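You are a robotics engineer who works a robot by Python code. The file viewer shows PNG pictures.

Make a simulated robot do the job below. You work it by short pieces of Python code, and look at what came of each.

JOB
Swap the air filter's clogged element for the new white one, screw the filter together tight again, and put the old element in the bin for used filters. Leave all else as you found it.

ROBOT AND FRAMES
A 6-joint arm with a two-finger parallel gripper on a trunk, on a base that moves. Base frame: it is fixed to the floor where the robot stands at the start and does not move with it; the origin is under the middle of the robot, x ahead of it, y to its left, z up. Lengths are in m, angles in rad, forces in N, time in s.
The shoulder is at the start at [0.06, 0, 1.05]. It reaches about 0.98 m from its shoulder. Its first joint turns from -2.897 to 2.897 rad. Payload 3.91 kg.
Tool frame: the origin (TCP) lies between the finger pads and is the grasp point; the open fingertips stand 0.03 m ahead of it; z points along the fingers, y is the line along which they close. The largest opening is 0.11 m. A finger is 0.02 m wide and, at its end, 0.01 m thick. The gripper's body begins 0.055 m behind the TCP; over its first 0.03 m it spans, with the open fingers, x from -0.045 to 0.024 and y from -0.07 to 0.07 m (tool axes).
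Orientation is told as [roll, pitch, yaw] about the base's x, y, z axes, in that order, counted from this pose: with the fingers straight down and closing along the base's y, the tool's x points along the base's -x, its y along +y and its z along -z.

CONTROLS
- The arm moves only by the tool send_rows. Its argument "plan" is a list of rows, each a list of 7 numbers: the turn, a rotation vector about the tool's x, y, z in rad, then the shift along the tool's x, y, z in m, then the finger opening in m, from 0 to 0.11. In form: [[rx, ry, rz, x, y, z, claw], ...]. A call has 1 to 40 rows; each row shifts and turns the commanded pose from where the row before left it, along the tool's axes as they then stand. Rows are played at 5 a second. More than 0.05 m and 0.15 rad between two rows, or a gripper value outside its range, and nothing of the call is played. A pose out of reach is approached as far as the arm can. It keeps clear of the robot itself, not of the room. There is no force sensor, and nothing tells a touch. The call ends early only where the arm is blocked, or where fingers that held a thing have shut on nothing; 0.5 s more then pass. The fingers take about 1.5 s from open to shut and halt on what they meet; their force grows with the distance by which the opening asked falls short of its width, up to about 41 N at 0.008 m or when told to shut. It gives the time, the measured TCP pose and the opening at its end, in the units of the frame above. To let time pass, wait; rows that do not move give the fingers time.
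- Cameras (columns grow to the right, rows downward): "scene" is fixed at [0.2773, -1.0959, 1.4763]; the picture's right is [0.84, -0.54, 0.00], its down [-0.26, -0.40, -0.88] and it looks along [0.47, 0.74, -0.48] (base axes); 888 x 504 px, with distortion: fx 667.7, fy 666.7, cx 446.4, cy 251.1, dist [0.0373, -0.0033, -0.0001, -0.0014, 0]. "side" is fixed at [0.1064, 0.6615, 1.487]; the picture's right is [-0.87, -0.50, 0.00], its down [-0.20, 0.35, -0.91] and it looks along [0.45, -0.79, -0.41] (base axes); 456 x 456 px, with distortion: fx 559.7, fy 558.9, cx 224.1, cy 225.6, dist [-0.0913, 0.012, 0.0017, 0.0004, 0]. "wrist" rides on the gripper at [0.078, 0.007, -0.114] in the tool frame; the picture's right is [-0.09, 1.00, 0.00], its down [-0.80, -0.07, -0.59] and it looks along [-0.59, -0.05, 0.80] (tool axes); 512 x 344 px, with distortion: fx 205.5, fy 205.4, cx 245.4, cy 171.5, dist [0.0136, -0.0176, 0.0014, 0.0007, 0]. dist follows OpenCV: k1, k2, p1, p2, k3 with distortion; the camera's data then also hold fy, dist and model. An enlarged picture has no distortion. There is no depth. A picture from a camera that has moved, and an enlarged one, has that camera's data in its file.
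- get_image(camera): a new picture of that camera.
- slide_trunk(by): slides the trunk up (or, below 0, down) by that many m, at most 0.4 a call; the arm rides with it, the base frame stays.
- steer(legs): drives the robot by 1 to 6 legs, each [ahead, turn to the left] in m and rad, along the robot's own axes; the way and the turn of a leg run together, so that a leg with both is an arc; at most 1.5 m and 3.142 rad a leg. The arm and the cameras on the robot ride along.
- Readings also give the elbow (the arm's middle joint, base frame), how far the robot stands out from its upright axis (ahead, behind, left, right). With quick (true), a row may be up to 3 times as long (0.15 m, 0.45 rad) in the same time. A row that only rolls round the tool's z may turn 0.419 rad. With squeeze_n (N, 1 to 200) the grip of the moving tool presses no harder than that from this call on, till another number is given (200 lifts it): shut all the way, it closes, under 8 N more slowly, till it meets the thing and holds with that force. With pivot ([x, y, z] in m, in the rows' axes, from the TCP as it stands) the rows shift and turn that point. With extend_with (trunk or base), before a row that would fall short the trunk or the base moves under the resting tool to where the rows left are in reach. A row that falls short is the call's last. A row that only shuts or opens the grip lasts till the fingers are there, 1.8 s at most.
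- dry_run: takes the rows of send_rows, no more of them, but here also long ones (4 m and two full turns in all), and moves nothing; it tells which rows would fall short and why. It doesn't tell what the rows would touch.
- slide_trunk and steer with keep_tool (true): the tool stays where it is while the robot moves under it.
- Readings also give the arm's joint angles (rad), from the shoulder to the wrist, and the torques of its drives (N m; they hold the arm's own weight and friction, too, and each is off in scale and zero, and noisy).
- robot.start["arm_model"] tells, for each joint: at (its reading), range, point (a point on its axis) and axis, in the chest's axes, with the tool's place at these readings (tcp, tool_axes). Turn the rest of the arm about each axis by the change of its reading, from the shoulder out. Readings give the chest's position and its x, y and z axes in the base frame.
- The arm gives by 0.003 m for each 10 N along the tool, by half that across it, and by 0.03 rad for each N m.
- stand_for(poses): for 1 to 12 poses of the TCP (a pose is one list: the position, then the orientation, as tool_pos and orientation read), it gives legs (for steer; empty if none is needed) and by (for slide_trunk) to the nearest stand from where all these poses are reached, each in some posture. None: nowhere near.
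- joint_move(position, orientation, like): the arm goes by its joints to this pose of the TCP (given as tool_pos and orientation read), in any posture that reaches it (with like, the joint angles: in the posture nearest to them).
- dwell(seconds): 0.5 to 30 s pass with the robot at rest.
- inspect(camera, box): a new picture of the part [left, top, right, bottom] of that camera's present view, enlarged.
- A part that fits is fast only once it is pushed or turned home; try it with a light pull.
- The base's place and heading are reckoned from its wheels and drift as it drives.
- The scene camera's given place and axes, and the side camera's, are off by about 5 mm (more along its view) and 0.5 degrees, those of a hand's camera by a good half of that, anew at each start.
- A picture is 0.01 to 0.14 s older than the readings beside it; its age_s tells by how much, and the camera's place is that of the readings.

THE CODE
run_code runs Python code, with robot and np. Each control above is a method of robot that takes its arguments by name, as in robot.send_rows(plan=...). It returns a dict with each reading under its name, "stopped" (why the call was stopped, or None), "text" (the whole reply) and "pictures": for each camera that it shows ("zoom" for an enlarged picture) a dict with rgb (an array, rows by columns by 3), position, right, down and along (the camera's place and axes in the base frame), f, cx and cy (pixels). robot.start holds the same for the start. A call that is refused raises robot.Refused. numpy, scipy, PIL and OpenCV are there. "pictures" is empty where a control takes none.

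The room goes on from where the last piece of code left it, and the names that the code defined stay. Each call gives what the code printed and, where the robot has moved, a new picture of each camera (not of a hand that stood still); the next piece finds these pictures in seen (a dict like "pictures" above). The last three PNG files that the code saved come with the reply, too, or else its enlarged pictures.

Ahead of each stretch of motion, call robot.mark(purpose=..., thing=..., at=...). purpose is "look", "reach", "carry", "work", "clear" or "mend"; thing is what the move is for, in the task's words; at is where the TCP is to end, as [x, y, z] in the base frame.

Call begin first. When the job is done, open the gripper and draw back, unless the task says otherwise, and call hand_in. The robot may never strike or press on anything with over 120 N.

Request:
begin()

```text
The code runs in /workdir/runs/start0.
t: 0.0
tool_pos: [0.2099, -0.4136, 1.1861]
orientation: [0.0, 0.0, 0.0]
gripper_width: 0.1099
joint angles: [1.223, 0.084, 0.0, 1.738, 0.0, 1.319, -1.223]
joint torques: [0.38, -15.59, 0.6, -5.18, 0.04, 0.17, 0.08]
elbow: [0.0846, -0.0678, 1.4447]
trunk travel left (down, up): [-0.475, 0.135]
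robot x, y, heading: [0.0018, -0.0005, -0.001]
stands out: [0.26, 0.26, 0.263, 0.483]
chest position: [0.0005, 0.0008, 1.05]
chest axes: [[1.0, 0.0, 0.0], [0.0, 1.0, 0.0], [0.0, 0.0, 1.0]]
at 0 s; pictures: scene, wrist, side
```

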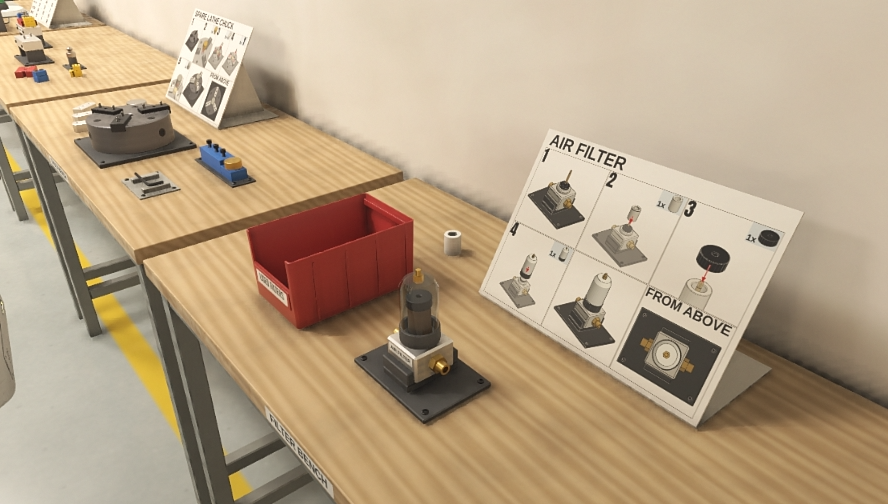

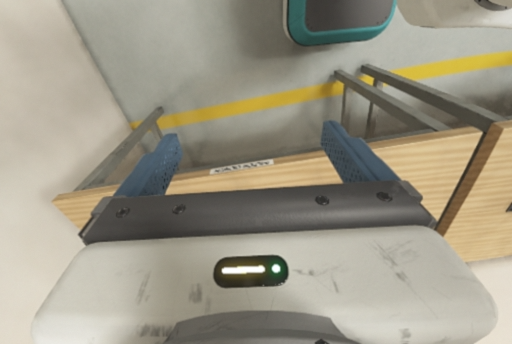

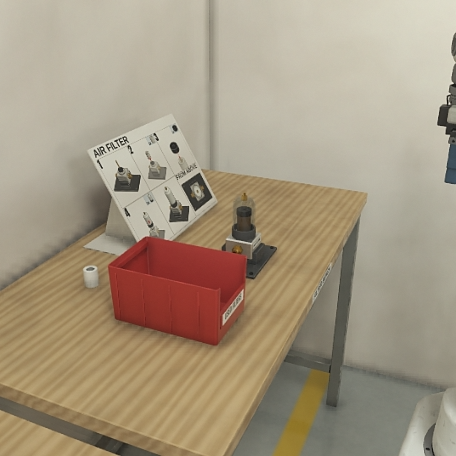

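```python
from PIL import Image
print(robot.start.keys())
print(robot.start['arm_model'])
r=robot.inspect(camera='scene',box=[470,120,810,430]); Image.fromarray(r['pictures']['zoom']['rgb']).save('a.png')
print({k:v for k,v in r['pictures']['zoom'].items() if k!='rgb'}, r['pictures']['zoom']['rgb'].shape)
r=robot.inspect(camera='scene',box=[340,255,510,425]); Image.fromarray(r['pictures']['zoom']['rgb']).save('b.png'); zs=r['pictures']['zoom']
r=robot.inspect(camera='side',box=[200,185,295,280]); Image.fromarray(r['pictures']['zoom']['rgb']).save('c.png'); zd=r['pictures']['zoom']
```

```text
dict_keys(['stopped', 'text', 't', 'tool_pos', 'orientation', 'gripper_width', 'joint angles', 'joint torques', 'elbow', 'trunk travel left (down, up)', 'robot x, y, heading', 'stands out', 'chest position', 'chest axes', 'pictures', 'arm_model'])
{'at': [1.22417, 0.08412, 0.0, 1.73782, -0.00017, 1.31947, -1.22365], 'range': [[-2.86234, 2.86234], [-1.46608, 2.05949], [0.0, 0.0], [0.03491, 2.56563], [-2.86234, 2.86234], [-2.00713, 2.00713], [-3.00197, 3.00197]], 'point': [[0.06, 0.0, -0.1598], [0.06, 0.0, 0.0002], [0.0634, -0.0095, 0.1197], [0.0842, -0.067, 0.3956], [0.1264, -0.1837, 0.4027], [0.2092, -0.4129, 0.3402], [0.2092, -0.4129, 0.2702]], 'axis': [[0.0, 0.0, -1.0], [0.9405, 0.3398, 0.0], [0.0, 0.0, 0.0], [0.9405, 0.3398, 0.0], [0.3291, -0.911, -0.2486], [0.9405, 0.3398, -0.0002], [-0.0002, -0.0002, -1.0]], 'slides': [False, False, False, False, False, False, False], 'tcp': [0.2092, -0.413, 0.1352], 'tool_axes': [[-1.0, 0.0003, 0.0002], [0.0003, 1.0, -0.0002], [-0.0002, -0.0002, -1.0]]}
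{'position': array([ 0.2773, -1.0959,  1.4763]), 'right': array([ 0.8408, -0.5413,  0.    ]), 'down': array([-0.2597, -0.4034, -0.8774]), 'along': array([ 0.475 ,  0.7377, -0.4798]), 'f': 1087.9, 'cx': 163.4, 'cy': 213.5, 'age_s': 0.094} (505, 888, 3)
at 0 s; pictures: a.png, b.png, c.png
```

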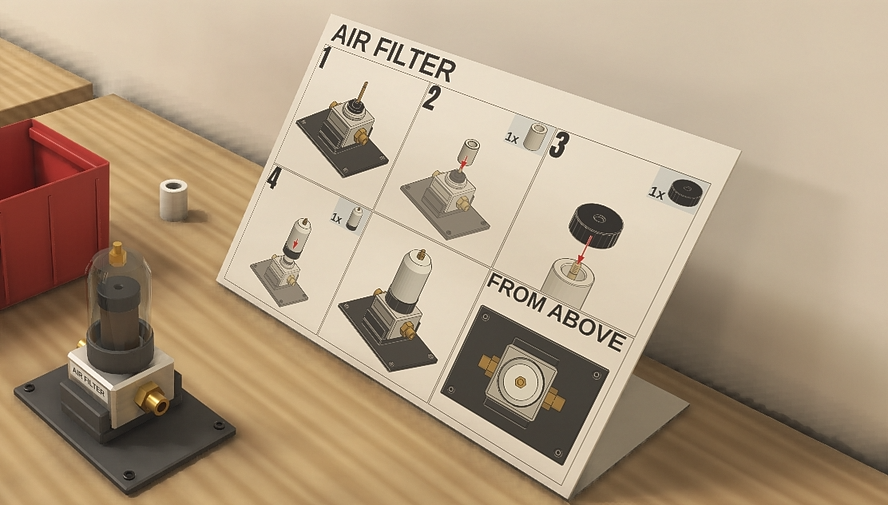

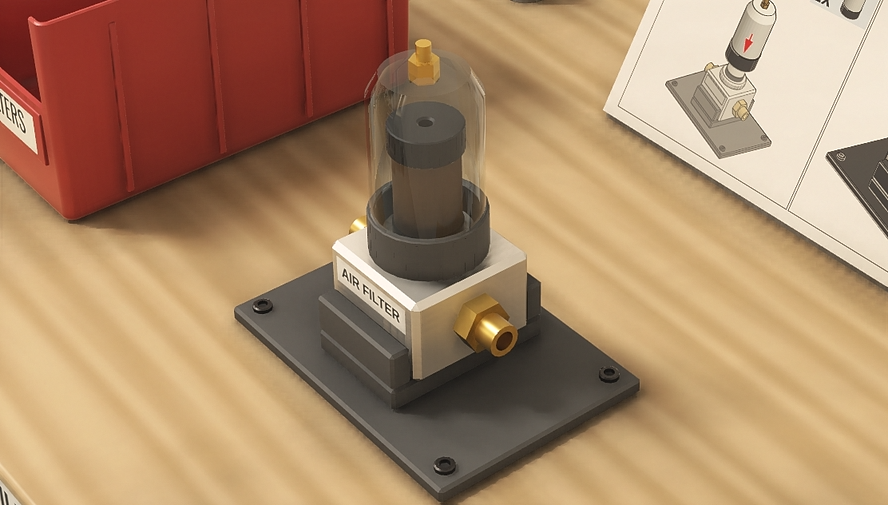

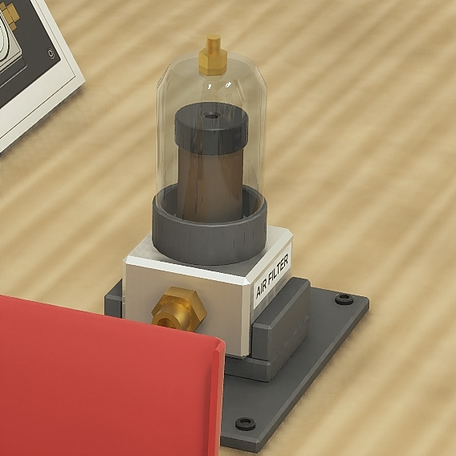

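```python
def zoom(cam,box,name=None):
    r=robot.inspect(camera=cam,box=box); p=r['pictures']['zoom']
    if name: Image.fromarray(p['rgb']).save(name)
    return p
zoom('scene',[510,140,690,270],'a.png');zoom('scene',[650,200,800,310],'b.png');zoom('scene',[480,220,660,360],'c.png')
```

```text
at 0 s; pictures: a.png, b.png, c.png
```

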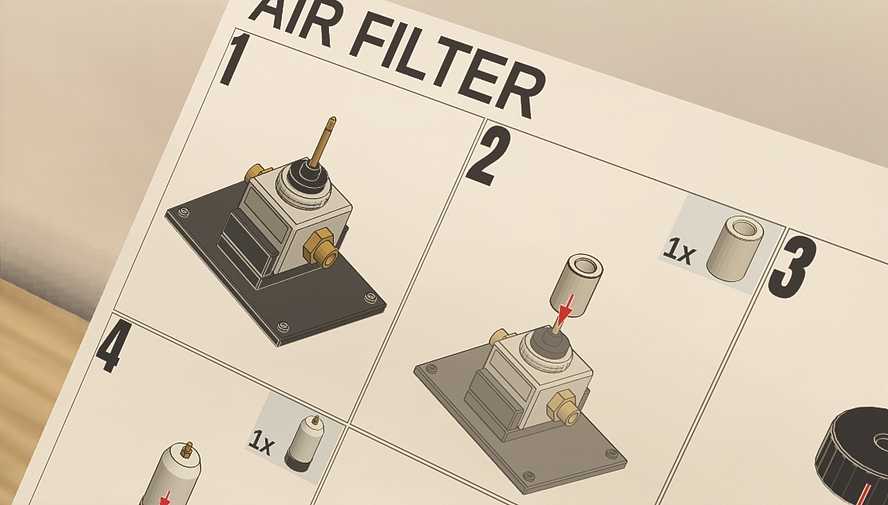

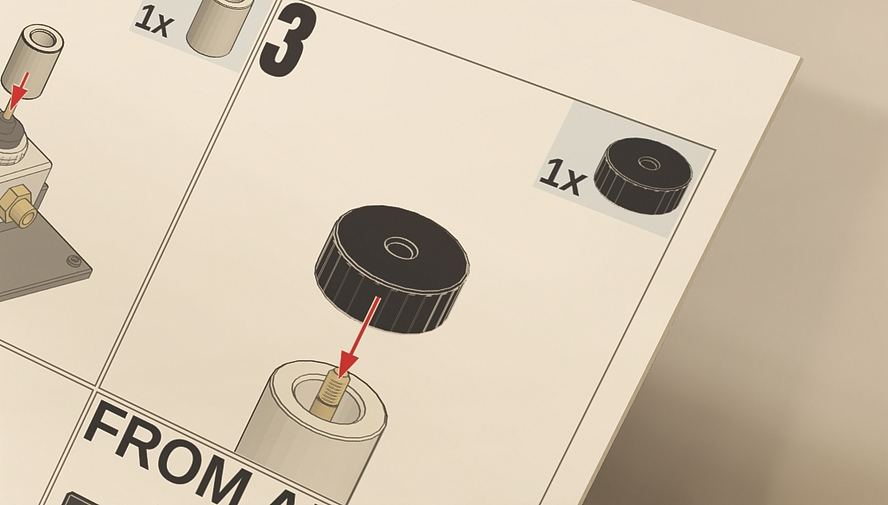

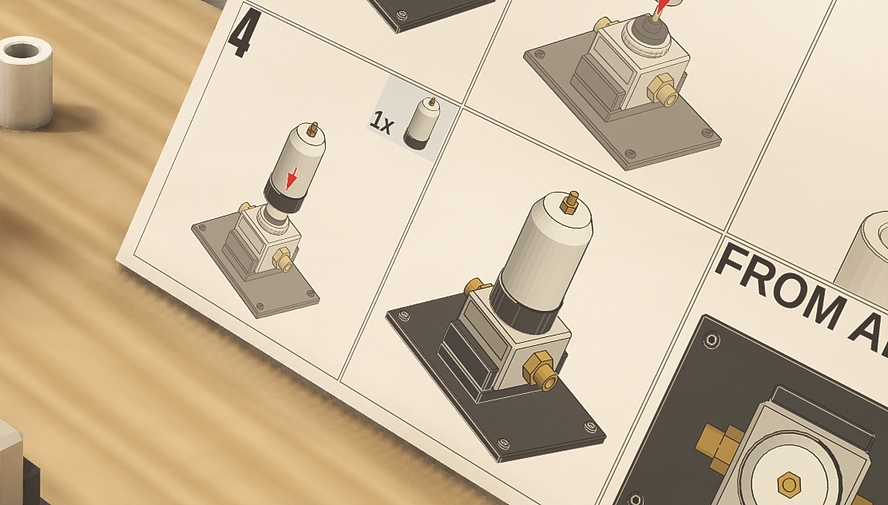

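```python
import cv2
from scipy.spatial.transform import Rotation as Rot
def ray(p,u,v):
    if 'dist' in p and p.get('dist') is not None:
        K=np.array([[p['f'],0,p['cx']],[0,p.get('fy',p['f']),p['cy']],[0,0,1]])
        x,y=cv2.undistortPoints(np.array([[[u,v]]],float),K,np.array(p['dist'],float))[0,0]
    else: x,y=(u-p['cx'])/p['f'],(v-p['cy'])/p['f']
    d=np.array(p['along'])+x*np.array(p['right'])+y*np.array(p['down'])
    return np.array(p['position'],float),d/np.linalg.norm(d)
def tri(*obs):
    A=np.zeros((3,3));b=np.zeros(3);rs=[ray(*o) for o in obs]
    for o,d in rs:
        M=np.eye(3)-np.outer(d,d);A+=M;b+=M@o
    X=np.linalg.solve(A,b)
    return X,[round(float(np.linalg.norm(np.cross(X-o,d))),4) for o,d in rs]
def onz(p,u,v,z):
    o,d=ray(p,u,v);return o+d*(z-o[2])/d[2]
def proj(p,X):
    X=np.atleast_2d(np.array(X,float))-np.array(p['position'])
    c=np.stack([X@np.array(p['right']),X@np.array(p['down']),X@np.array(p['along'])],1)
    if 'dist' in p and p.get('dist') is not None:
        K=np.array([[p['f'],0,p['cx']],[0,p.get('fy',p['f']),p['cy']],[0,0,1]])
        return cv2.projectPoints(c,np.zeros(3),np.zeros(3),K,np.array(p['dist'],float))[0][:,0].squeeze()
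    return (c[:,:2]/c[:,2:]*p['f']+[p['cx'],p['cy']]).squeeze()
def up(p,name,s=2):
    im=Image.fromarray(p['rgb']);im.resize((im.width*s,im.height*s),Image.LANCZOS).save(name)
np.set_printoptions(precision=4,suppress=True)
S0=zoom('scene',[350,262,490,362],'a.png'); D0=zoom('side',[207,187,283,263]); up(D0,'b.png')
for p in (S0,D0): print({k:v for k,v in p.items() if k!='rgb'})
print({k:v for k,v in robot.start['pictures']['wrist'].items() if k!='rgb'})
print('tip',tri((zs,423,43),(zd,213.5,37)))
print('nut hole',tri((zs,426,122),(zd,211.5,116)))
print('screw near-robot +y',tri((zs,262,304),(zd,245,422)))
print('screw near-robot -y',tri((zs,444,464),(zd,344,298)))
```

```text
{'position': array([ 0.2773, -1.0959,  1.4763]), 'right': array([ 0.8408, -0.5413,  0.    ]), 'down': array([-0.2597, -0.4034, -0.8774]), 'along': array([ 0.475 ,  0.7377, -0.4798]), 'f': 3367.9, 'cx': 576.9, 'cy': -55.0, 'age_s': 0.094}
{'position': array([0.1064, 0.6615, 1.487 ]), 'right': array([-0.8683, -0.4961,  0.    ]), 'down': array([-0.2021,  0.3536, -0.9133]), 'along': array([ 0.4531, -0.793 , -0.4073]), 'f': 3348.2, 'cx': 102.8, 'cy': 231.8, 'age_s': 0.111}
{'position': array([ 0.1292, -0.4058,  1.2988]), 'right': array([ 0.0878,  0.9961, -0.0005]), 'down': array([ 0.8015, -0.0703,  0.5938]), 'along': array([ 0.5914, -0.0525, -0.8046]), 'f': 205.5, 'cx': 245.4, 'cy': 171.5, 'fy': 205.4, 'dist': array([ 0.0136, -0.0176,  0.0014,  0.0007,  0.    ]), 'model': 'radial', 'age_s': 0.037}
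tip (array([ 0.6682, -0.4214,  1.025 ]), [0.003, 0.003])
nut hole (array([ 0.6687, -0.4221,  0.983 ]), [0.0033, 0.0033])
screw near-robot +y (array([ 0.6112, -0.3546,  0.8589]), [0.0046, 0.0046])
screw near-robot -y (array([ 0.6286, -0.5031,  0.8577]), [0.0047, 0.0047])
at 0 s; pictures: a.png, b.png
```

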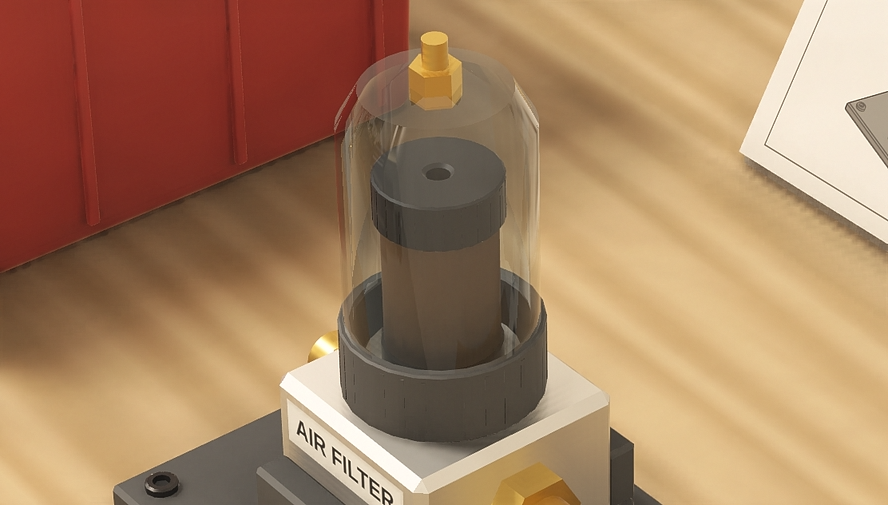

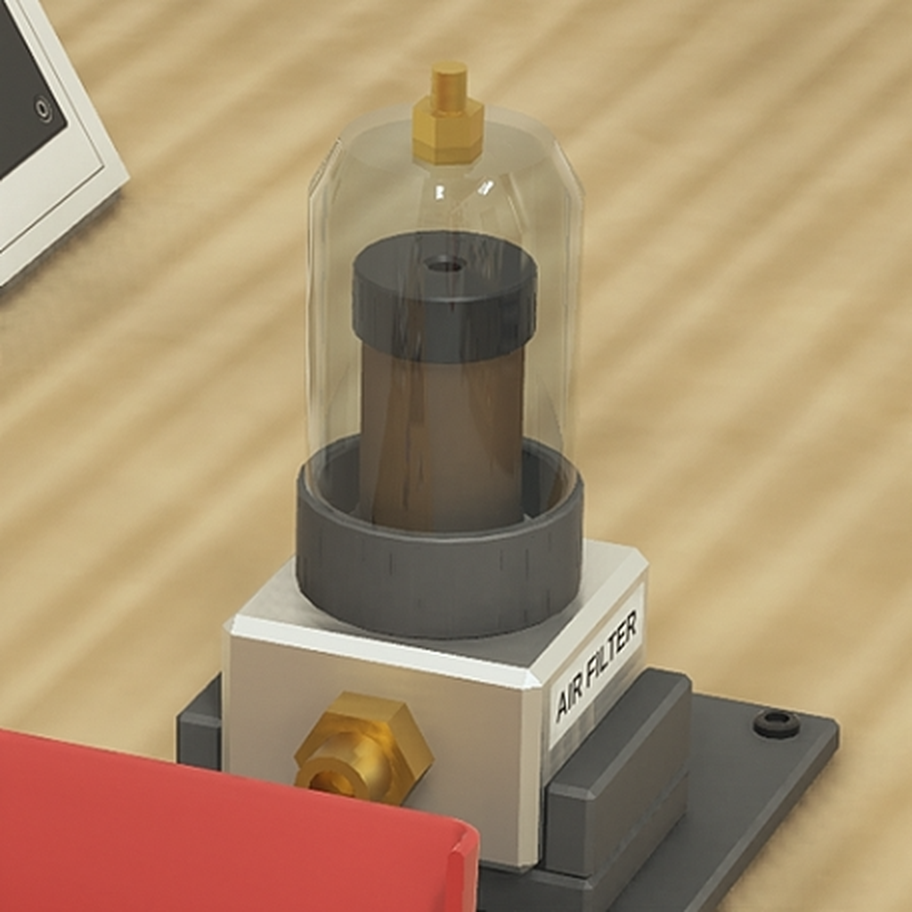

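```python
SE=zoom('scene',[390,195,500,275],'a.png'); DE=zoom('side',[60,235,136,311]); up(DE,'b.png')
DB=zoom('side',[95,215,255,375]); up(DB,'c.png')
```

```text
at 0 s; pictures: a.png, b.png, c.png
```

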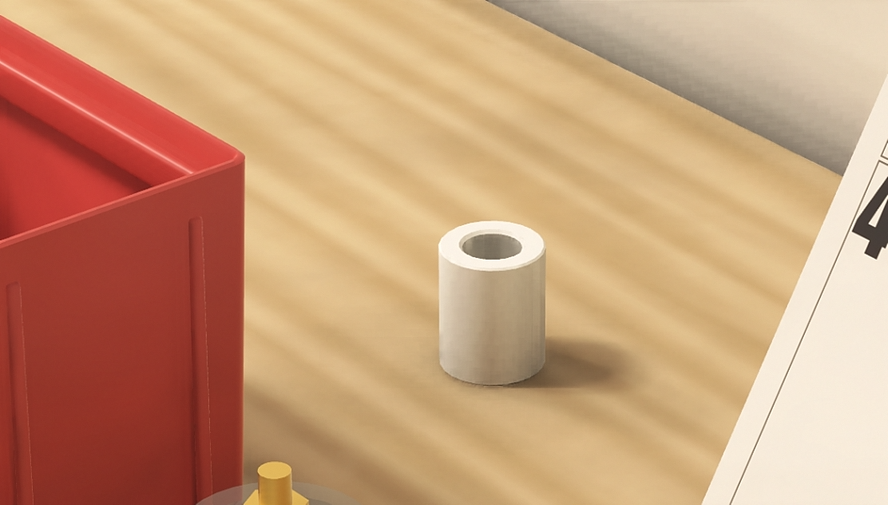

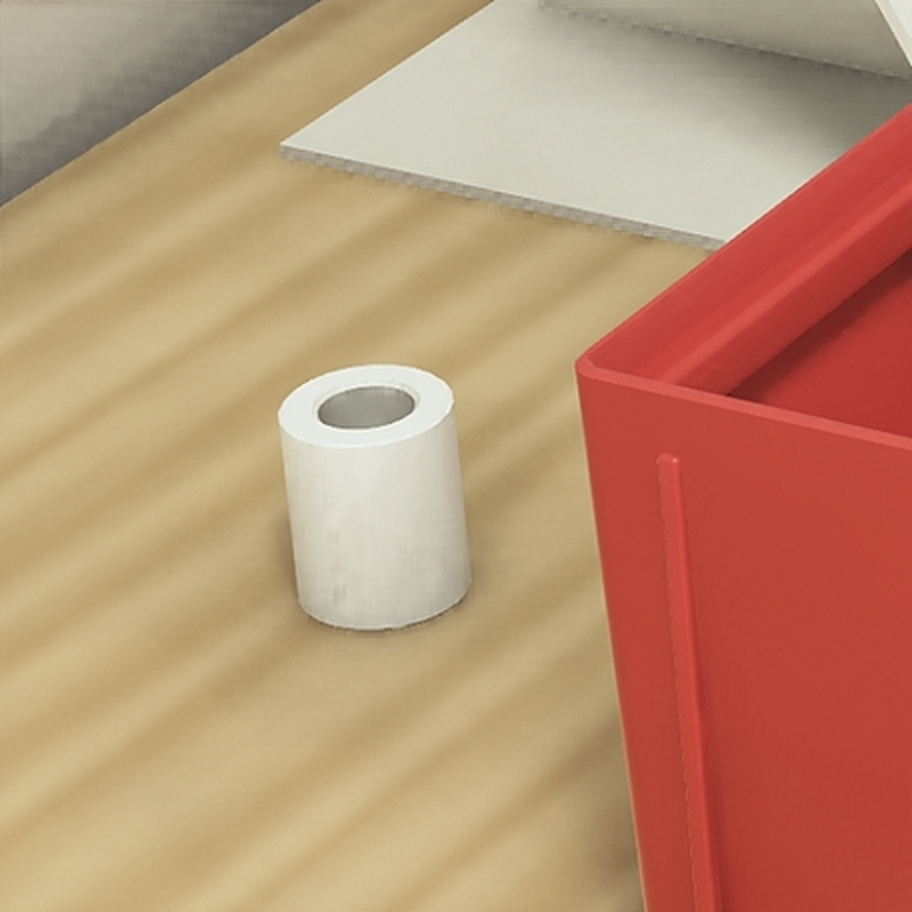

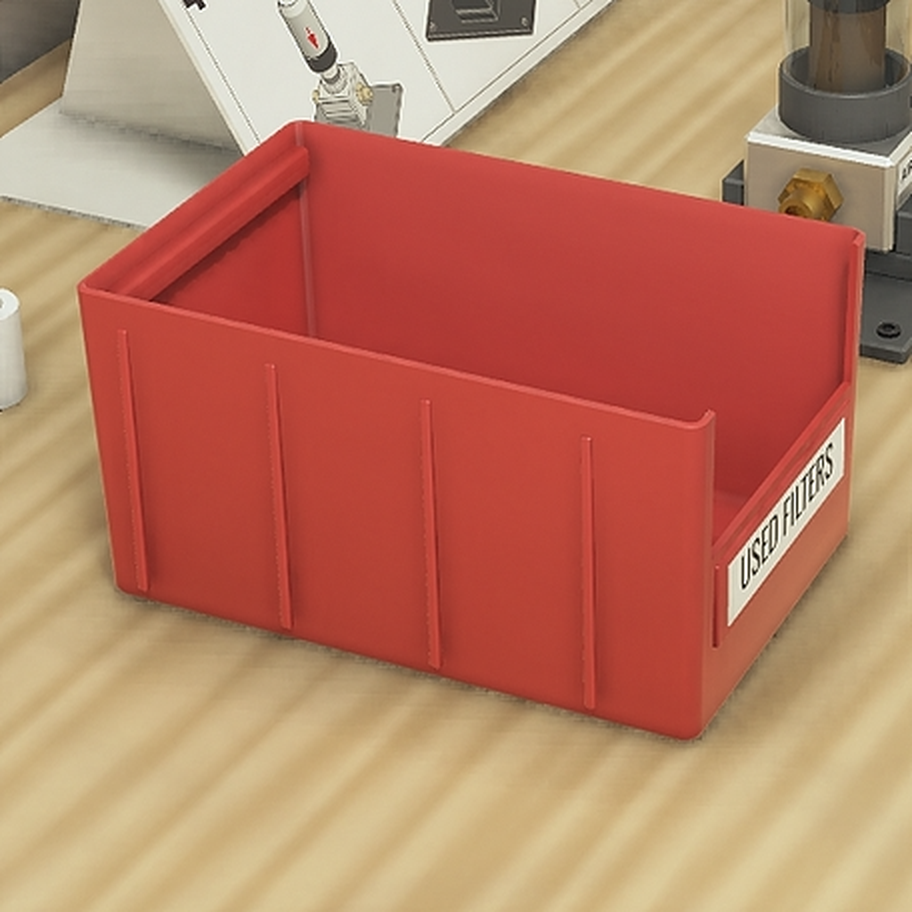

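```python
sc=robot.start['pictures']['scene']; sd=robot.start['pictures']['side']
def h(u,v): return (u-.5)/2,(v-.5)/2
E,_=tri((SE,492,245),(DE,*h(366,405)));print('elem top',E,_)
print('elem bottom',tri((SE,492.5,360),(DE,*h(384,588))))
def dep(p,X): return (np.array(X)-p['position'])@p['along']
print('elem dia',107/SE['f']*dep(SE,E), 'hole',60/SE['f']*dep(SE,E))
print('bin far,-y top',tri((SE,242,156),(DB,*h(298,122))))
print('bin far,+y top',tri((sc,364,194.5),(DB,*h(80,287))))
print('bin near,+y top',tri((sc,248,230),(DB,*h(706,424))))
print('bin near,-y top',tri((sc,287,264),(DB,*h(863,231))))
print('card TL',tri((sc,549,129),(sd,86,150)),'TR',tri((sc,803,211),(sd,171,114)),'BR',tri((sc,696,425),(sd,217,203)))
print('table corner', onz(sc,143,262,.85), onz(sd,367,193,.85), onz(sc,413,179,.85),'card BL',onz(sc,479,293,.85))
T,_=tri((S0,434,37),(D0,*h(450,67)));print('tip',T,_)
N,_=tri((S0,438,172),(D0,*h(445,264)));print('nut top',N,_)
print('ring top',tri((S0,442.5,321),(D0,*h(440,482))))
print('ring bot',tri((S0,444,385),(D0,*h(438,578))))
print('bowl top',tri((S0,436,85),(D0,*h(448,135))))
for n,w,z in [('nut',136,.98),('bowl',205,1.0),('ring',210,.93),('elem',120,.95)]: print(n,w/S0['f']*dep(S0,[.668,-.422,z]))
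for n,w,z in [('nut',184,.98),('bowl',277,1.0),('ring',287,.93),('elem',162,.95)]: print(n,w/2/D0['f']*dep(D0,[.668,-.422,z]))
```

```text
elem top [ 0.9078 -0.1412  0.891 ] [0.0025, 0.0025]
elem bottom (array([ 0.9083, -0.1413,  0.851 ]), [0.0027, 0.0027])
elem dia 0.03265612395988629 hole 0.01831184521115119
bin far,-y top (array([ 0.7883, -0.1985,  0.9758]), [0.0021, 0.0021])
bin far,+y top (array([ 0.7693, -0.0529,  0.9755]), [0.0044, 0.0044])
bin near,+y top (array([ 0.5404, -0.083 ,  0.9751]), [0.0029, 0.0029])
bin near,-y top (array([ 0.5558, -0.2234,  0.9751]), [0.0055, 0.0055])
card TL (array([ 1.0133, -0.2737,  1.1173]), [0.0016, 0.0016]) TR (array([ 1.065 , -0.696 ,  1.1156]), [0.0008, 0.0008]) BR (array([ 0.9161, -0.7132,  0.8506]), [0.0011, 0.0011])
table corner [0.3943 0.1399 0.85  ] [ 0.5422 -1.0342  0.85  ] [1.0274 0.2191 0.85  ] card BL [ 0.8624 -0.2928  0.85  ]
tip [ 0.6683 -0.4214  1.0253] [0.0031, 0.0031]
nut top [ 0.6686 -0.4221  0.9833] [0.0036, 0.0036]
ring top (array([ 0.6688, -0.4233,  0.9352]), [0.0043, 0.0043])
ring bot (array([ 0.6689, -0.4237,  0.9137]), [0.0046, 0.0046])
bowl top (array([ 0.6685, -0.4218,  1.0108]), [0.0033, 0.0033])
nut 0.03718479904985303
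bowl 0.055466519299860455
ring 0.05891356236824134
elem 0.03332298239258886
nut 0.03627511364912491
bowl 0.05427285438743206
ring 0.05745411186906398
elem 0.0322334751090138
at 0 s; pictures: none, as the robot has not moved
```

```python
poses=[[.668,-.422,.96,0,0,0],[.668,-.422,1.10,0,0,0],[.908,-.141,.885,0,0,0],[.908,-.141,1.05,0,0,0],[.66,-.14,.9,0,0,1.7],[.6,-.62,.9,0,0,0]]
print(robot.stand_for(poses=poses)['text'])
w=robot.start['pictures']['wrist']; up(w,'a.png')
print('leg feet',onz(w,337,73,0),onz(w,364,68,0),onz(w,160,110,0))
print('base corner',onz(w,296,42,0.25),onz(w,380,35,0.25),onz(w,296,42,0.3),onz(w,380,35,0.3))
print('leg',onz(sd,333,404,0))
zoom('side',[300,300,456,456],'b.png');zoom('scene',[0,240,400,504],'c.png')
```

```text
legs: [[0.0, -0.644], [0.375, 0.0], [0.0, 0.644]]
by: 0.1
leg feet [0.4229 0.0998 0.    ] [0.4091 0.249  0.    ] [ 0.5456 -0.9945  0.    ]
base corner [ 0.225  -0.1954  0.25  ] [0.2287 0.1599 0.25  ] [ 0.2204 -0.2055  0.3   ] [0.224  0.1329 0.3   ]
leg [ 0.5661 -0.9834  0.    ]
at 0 s; pictures: scene, wrist, side, a.png, b.png, c.png
```

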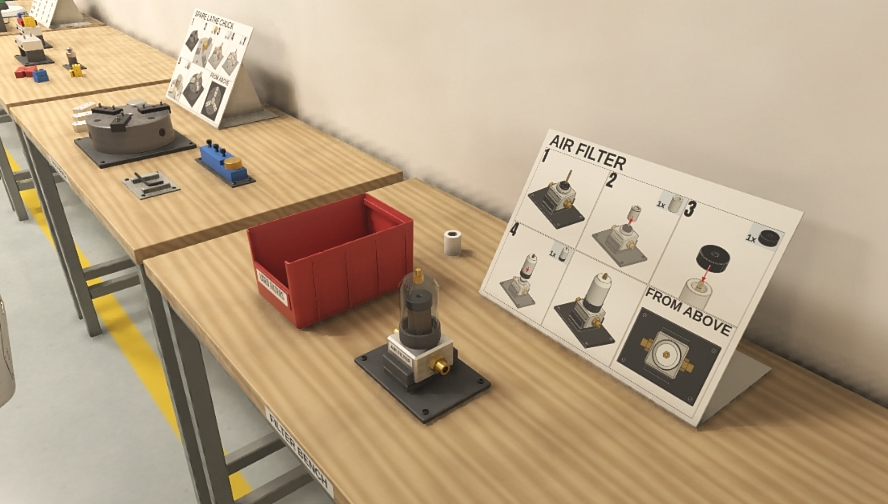

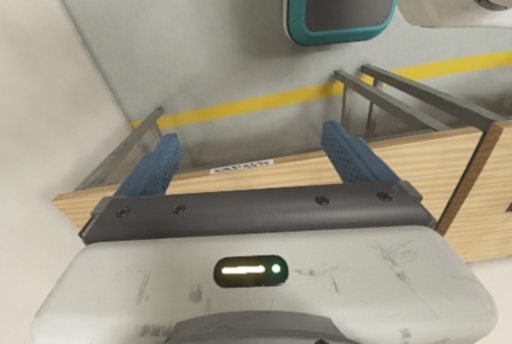

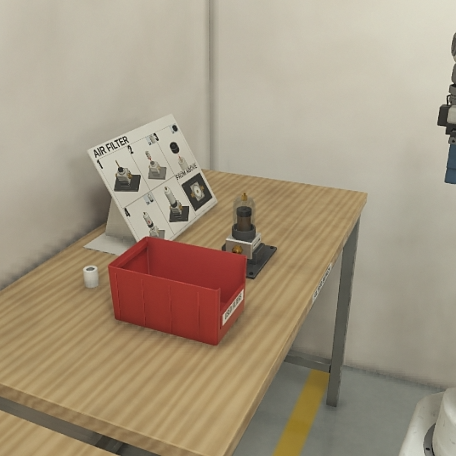

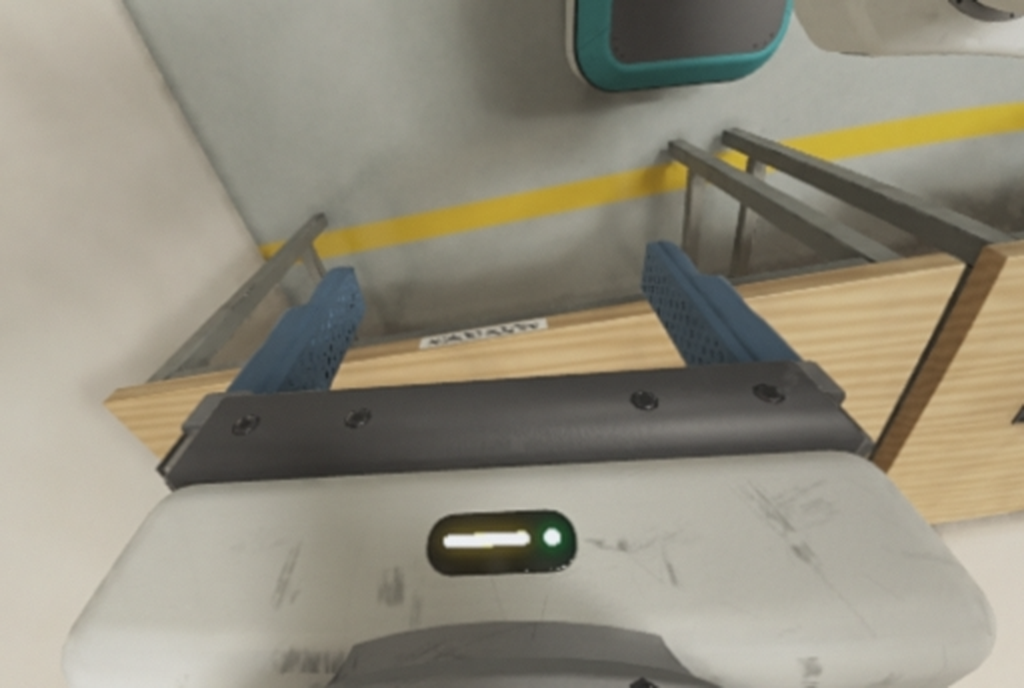

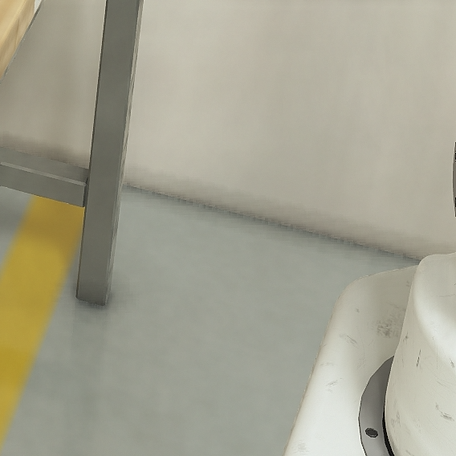

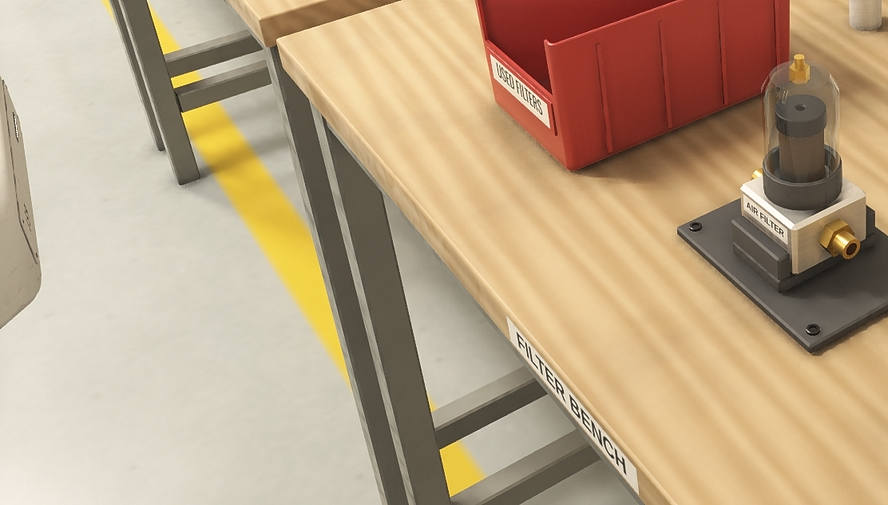

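```python
from scipy.optimize import least_squares
R0=np.diag([-1.,1,-1])
def Rof(o): return Rot.from_euler('xyz',o).as_matrix()@R0
am=robot.start['arm_model']
def fk(q):
    R=np.eye(3);t=np.zeros(3)
    for i in range(7):
        a=np.array(am['axis'][i]);p=np.array(am['point'][i])
        Ri=Rot.from_rotvec(a*(q[i]-am['at'][i])).as_matrix()
        t=t+R@(p-Ri@p);R=R@Ri
    return R@np.array(am['tcp'])+t,R@np.array(am['tool_axes']).T
def ik(P,yaw,base,hz=1.05,q0=None):
    Rb=Rot.from_euler('z',base[2]).as_matrix()
    Pc=Rb.T@(np.array(P)-[base[0],base[1],hz]);Rc=Rb.T@Rof([0,0,yaw])
    idx=[0,1,3,4,5,6]
    az=np.arctan2(Pc[1],Pc[0]-.06)
    q=np.array([-az,.6,0,1.2,0,1.3,az-(yaw-base[2])])
    def f(x):
        q[idx]=x;p,R=fk(q);return np.r_[p-Pc,.3*Rot.from_matrix(R@Rc.T).as_rotvec()]
    s=least_squares(f,q[idx]);f(s.x);return q.round(3),round(float(np.linalg.norm(s.fun)),4)
p0=np.array(robot.start['tool_pos'])
for d in (.68,.72,.75,.77):
    for z in (.885,1.04):
        tgt=np.array([.06+d*np.cos(-.5),d*np.sin(-.5),z])
        r=robot.dry_run(plan=[[0,0,0,*(R0.T@(tgt-p0)),.11]])
        print(d,z,ik(tgt,0,[0,0,0]),r['text'][:250].replace('\n',' | '))
print('chest front',[onz(w,430,27,z) for z in (.6,.7,.8,.89)], onz(sd,424,400,.89), onz(sd,398,455,.89))
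```

```text
0.68 0.885 (array([ 0.5  ,  0.944,  0.   ,  1.185,  0.   ,  1.012, -0.5  ]), 0.0) every row is in reach
0.68 1.04 (array([ 0.5  ,  0.797,  0.   ,  1.031,  0.   ,  1.313, -0.5  ]), 0.0) every row is in reach
0.72 0.885 (array([ 0.5  ,  1.065,  0.   ,  0.938,  0.   ,  1.138, -0.5  ]), 0.0) every row is in reach
0.72 1.04 (array([ 0.5  ,  0.954,  0.   ,  0.735,  0.   ,  1.453, -0.5  ]), 0.0) every row is in reach
0.75 0.885 (array([ 0.5  ,  1.19 ,  0.   ,  0.682,  0.   ,  1.27 , -0.5  ]), 0.0) every row is in reach
0.75 1.04 (array([ 0.5  ,  1.222,  0.   ,  0.196,  0.   ,  1.722, -0.5  ]), 0.0009) every row is in reach
0.77 0.885 (array([ 0.5  ,  1.344,  0.   ,  0.364,  0.   ,  1.433, -0.5  ]), 0.0) every row is in reach
0.77 1.04 (array([ 0.5  ,  1.227,  0.   ,  0.196,  0.   ,  1.687, -0.5  ]), 0.0171) would fall short: row 1 (row 1: the arm is stretched; short by 0.029 m and 0.0 rad; the last pose is in reach with the trunk moved by 0.1 m; with extend_with the robot looks for a place from which the rows are in reach)
chest front [array([0.1848, 0.1081, 0.6   ]), array([0.1768, 0.0345, 0.7   ]), array([ 0.1689, -0.039 ,  0.8   ]), array([ 0.1617, -0.1052,  0.89  ])] [ 0.1687 -0.0756  0.89  ] [0.1762 0.0555 0.89  ]
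at 0 s; pictures: scene, wrist, side
```

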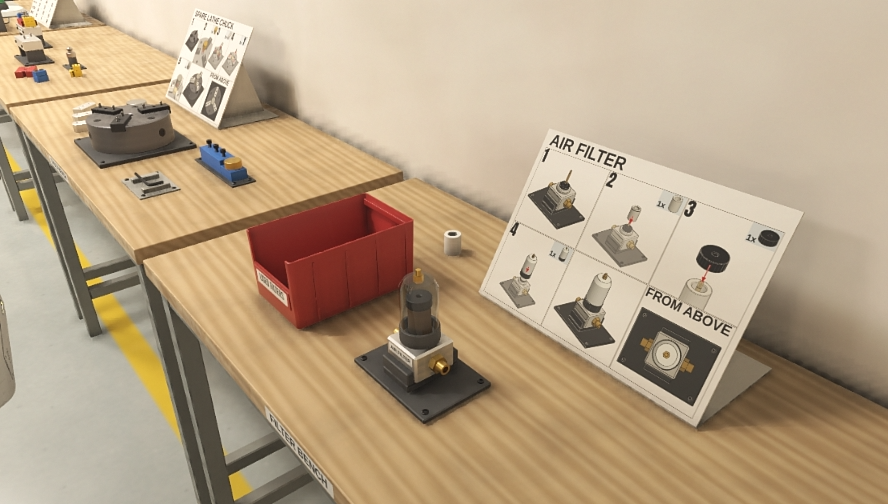

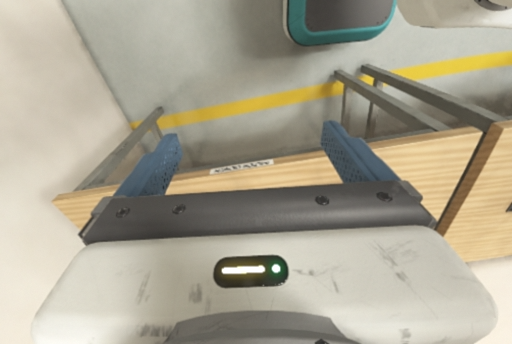

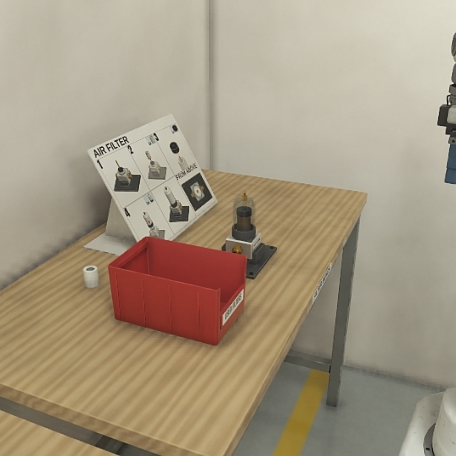

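```python
robot.mark(purpose='reach',thing='filter bowl',at=[.668,-.422,.98])
r=robot.steer(legs=[[0.12,0]]);print(r['text'])
```

```text
t: 1.6
tool_pos: [0.3303, -0.4135, 1.1842]
orientation: [0.0, 0.0, 0.0]
gripper_width: 0.1099
joint angles: [1.223, 0.084, 0.0, 1.738, 0.0, 1.319, -1.223]
joint torques: [0.26, -15.16, 0.05, -5.34, -0.11, 0.22, 0.08]
elbow: [0.2051, -0.0657, 1.446]
trunk travel left (down, up): [-0.475, 0.135]
robot x, y, heading: [0.1173, 0.0018, -0.001]
stands out: [0.26, 0.26, 0.263, 0.483]
chest position: [0.1195, 0.0008, 1.0499]
chest axes: [[1.0, 0.0011, -0.0006], [-0.0011, 1.0, 0.0], [0.0006, 0.0, 1.0]]
at 2 s; pictures: scene, wrist, side
```

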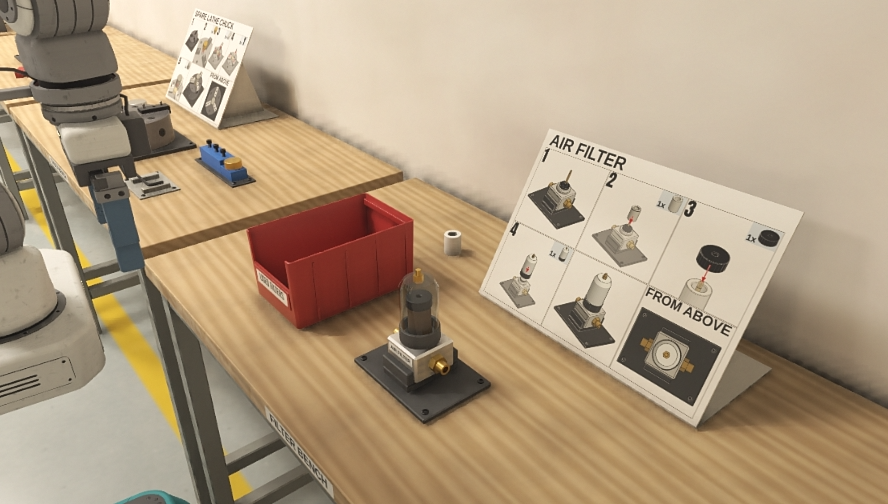

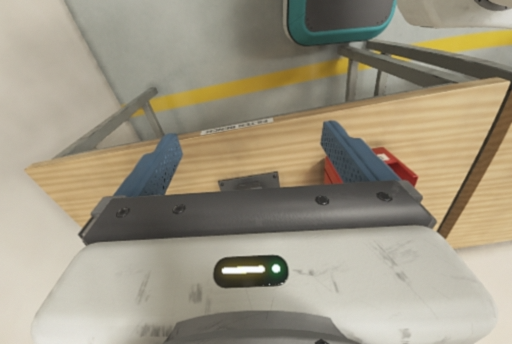

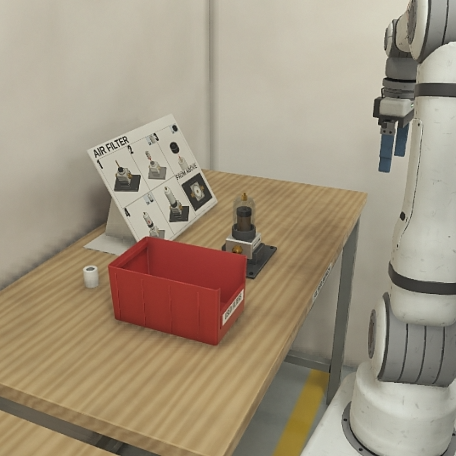

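```python
cur=dict(p=np.array([.3292,-.4131,1.1852]),yaw=0.,g=.11)
LOG=[]
def mkrows(pts):
    rows=[];p=cur['p'].copy();y=cur['yaw']
    for P,Y,G in pts:
        R=Rof([0,0,y]);d=R.T@(np.array(P)-p)
        rows.append([0,0,float(-(Y-y)),*map(float,d),float(G)]);p=np.array(P,float);y=Y
    return rows
def state(r):
    q=r['joint angles'];p,R=fk(q);p=p+[.12,0,1.05+(.135-r['trunk travel left (down, up)'][1])]
    return p
def show(r):
    print('t',r['t'],'stop',r['stopped'],'| cmd',cur['p'],round(cur['yaw'],3),'| meas',np.array(r['tool_pos']),r['orientation'],'| fk',state(r),'| w',r['gripper_width'],'\n   q',r['joint angles'],'tau',r['joint torques'],r['trunk travel left (down, up)'])
def play(pts,**kw):
    r=robot.send_rows(plan=mkrows(pts),**kw)
    cur.update(p=np.array(pts[-1][0],float),yaw=pts[-1][1],g=pts[-1][2])
    LOG.append((dict(cur),r));show(r)
    if r['stopped']: print(r['text'])
    return r
def line(P=None,Y=None,G=None,v=.04,w=.14,n=None,start=None,ease=False):
    p,y,g=start if start else (cur['p'],cur['yaw'],cur['g'])
    p=np.array(p,float);P=p if P is None else np.array(P,float);Y=y if Y is None else Y;G=g if G is None else G
    n=n or max(1,int(np.ceil(max(np.linalg.norm(P-p)/v,abs(Y-y)/w)-1e-9)))
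    out=[]
    for i in range(1,n+1):
        s=i/n;e=s*s*(3-2*s) if ease else s
        out.append((p+(P-p)*e,y+(Y-y)*s,g+(G-g)*s))
    return out
robot.mark(purpose='reach',thing='filter bowl',at=[.668,-.422,.98])
pts=line([.668,-.422,1.072],-3.5,.085,w=.148,ease=True)
print(robot.dry_run(plan=mkrows(pts))['text'])
r=play(pts)
W1=r['pictures']['wrist']
S1=zoom('scene',[330,200,510,350],'a.png');D1=zoom('side',[195,150,295,250]);up(D1,'b.png');WZ1=zoom('wrist',[160,70,350,198]);up(WZ1,'c.png')
```

```text
every row is in reach
t 6.8 stop None | cmd [ 0.668 -0.422  1.072] -3.5 | meas [ 0.6663 -0.4223  1.071 ] [0.002, 0.001, 2.781] | fk [ 0.6667 -0.422   1.0721] | w 0.0854 
   q [0.714, 0.67, 0.0, 1.173, -0.002, 1.3, 2.789] tau [-0.42, -29.52, 0.28, -4.93, 0.04, 0.05, -0.01] [-0.475, 0.135]
Traceback (most recent call last):
  File "code9", line 34, in <module>
    W1=r['pictures']['wrist']
       ~~~~~~~~~~~~~^^^^^^^^^
KeyError: 'wrist'
at 7 s; pictures: scene, wrist, side
```

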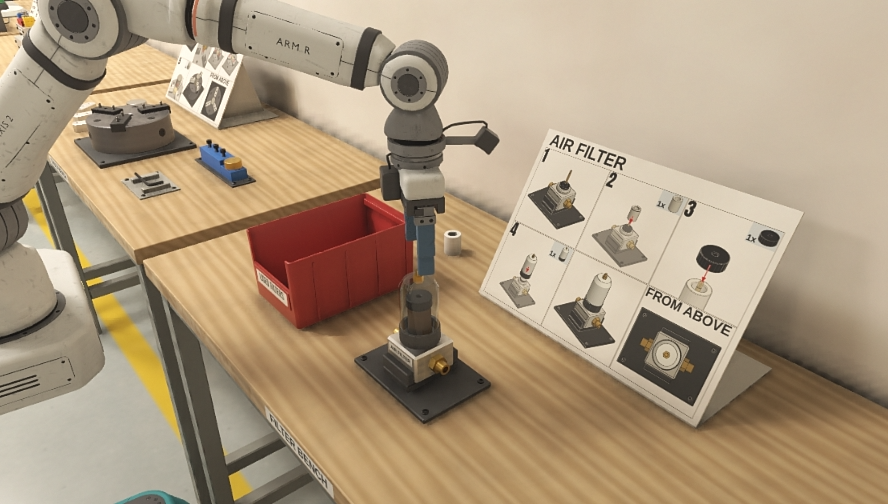

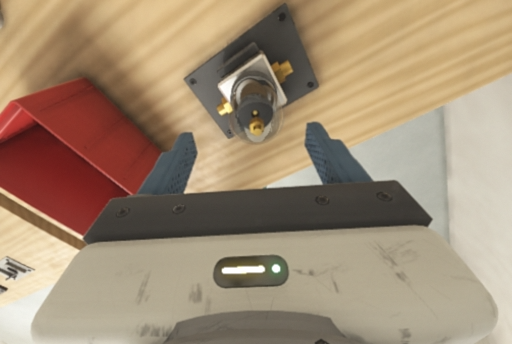

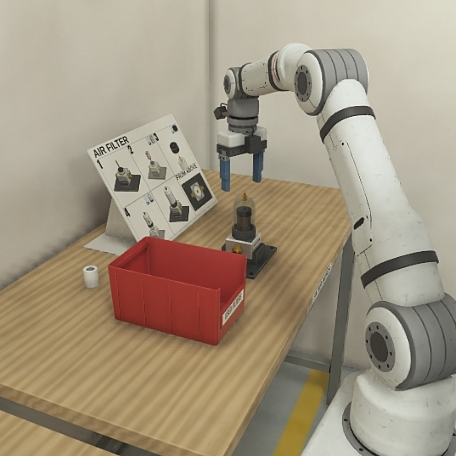

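```python
W1=seen['wrist']
S1=zoom('scene',[345,225,495,310],'a.png');D1=zoom('side',[205,145,281,221]);up(D1,'b.png');WZ1=zoom('wrist',[170,60,340,174]);up(WZ1,'c.png')
print({k:v for k,v in WZ1.items() if k!='rgb'})
```

```text
{'position': array([ 0.7374, -0.4559,  1.186 ]), 'right': array([-0.4347, -0.9006,  0.0001]), 'down': array([-0.7229,  0.349 ,  0.5963]), 'along': array([-0.537 ,  0.2592, -0.8027]), 'f': 619.7, 'cx': 227.2, 'cy': 337.1, 'age_s': 0.033}
at 7 s; pictures: a.png, b.png, c.png
```

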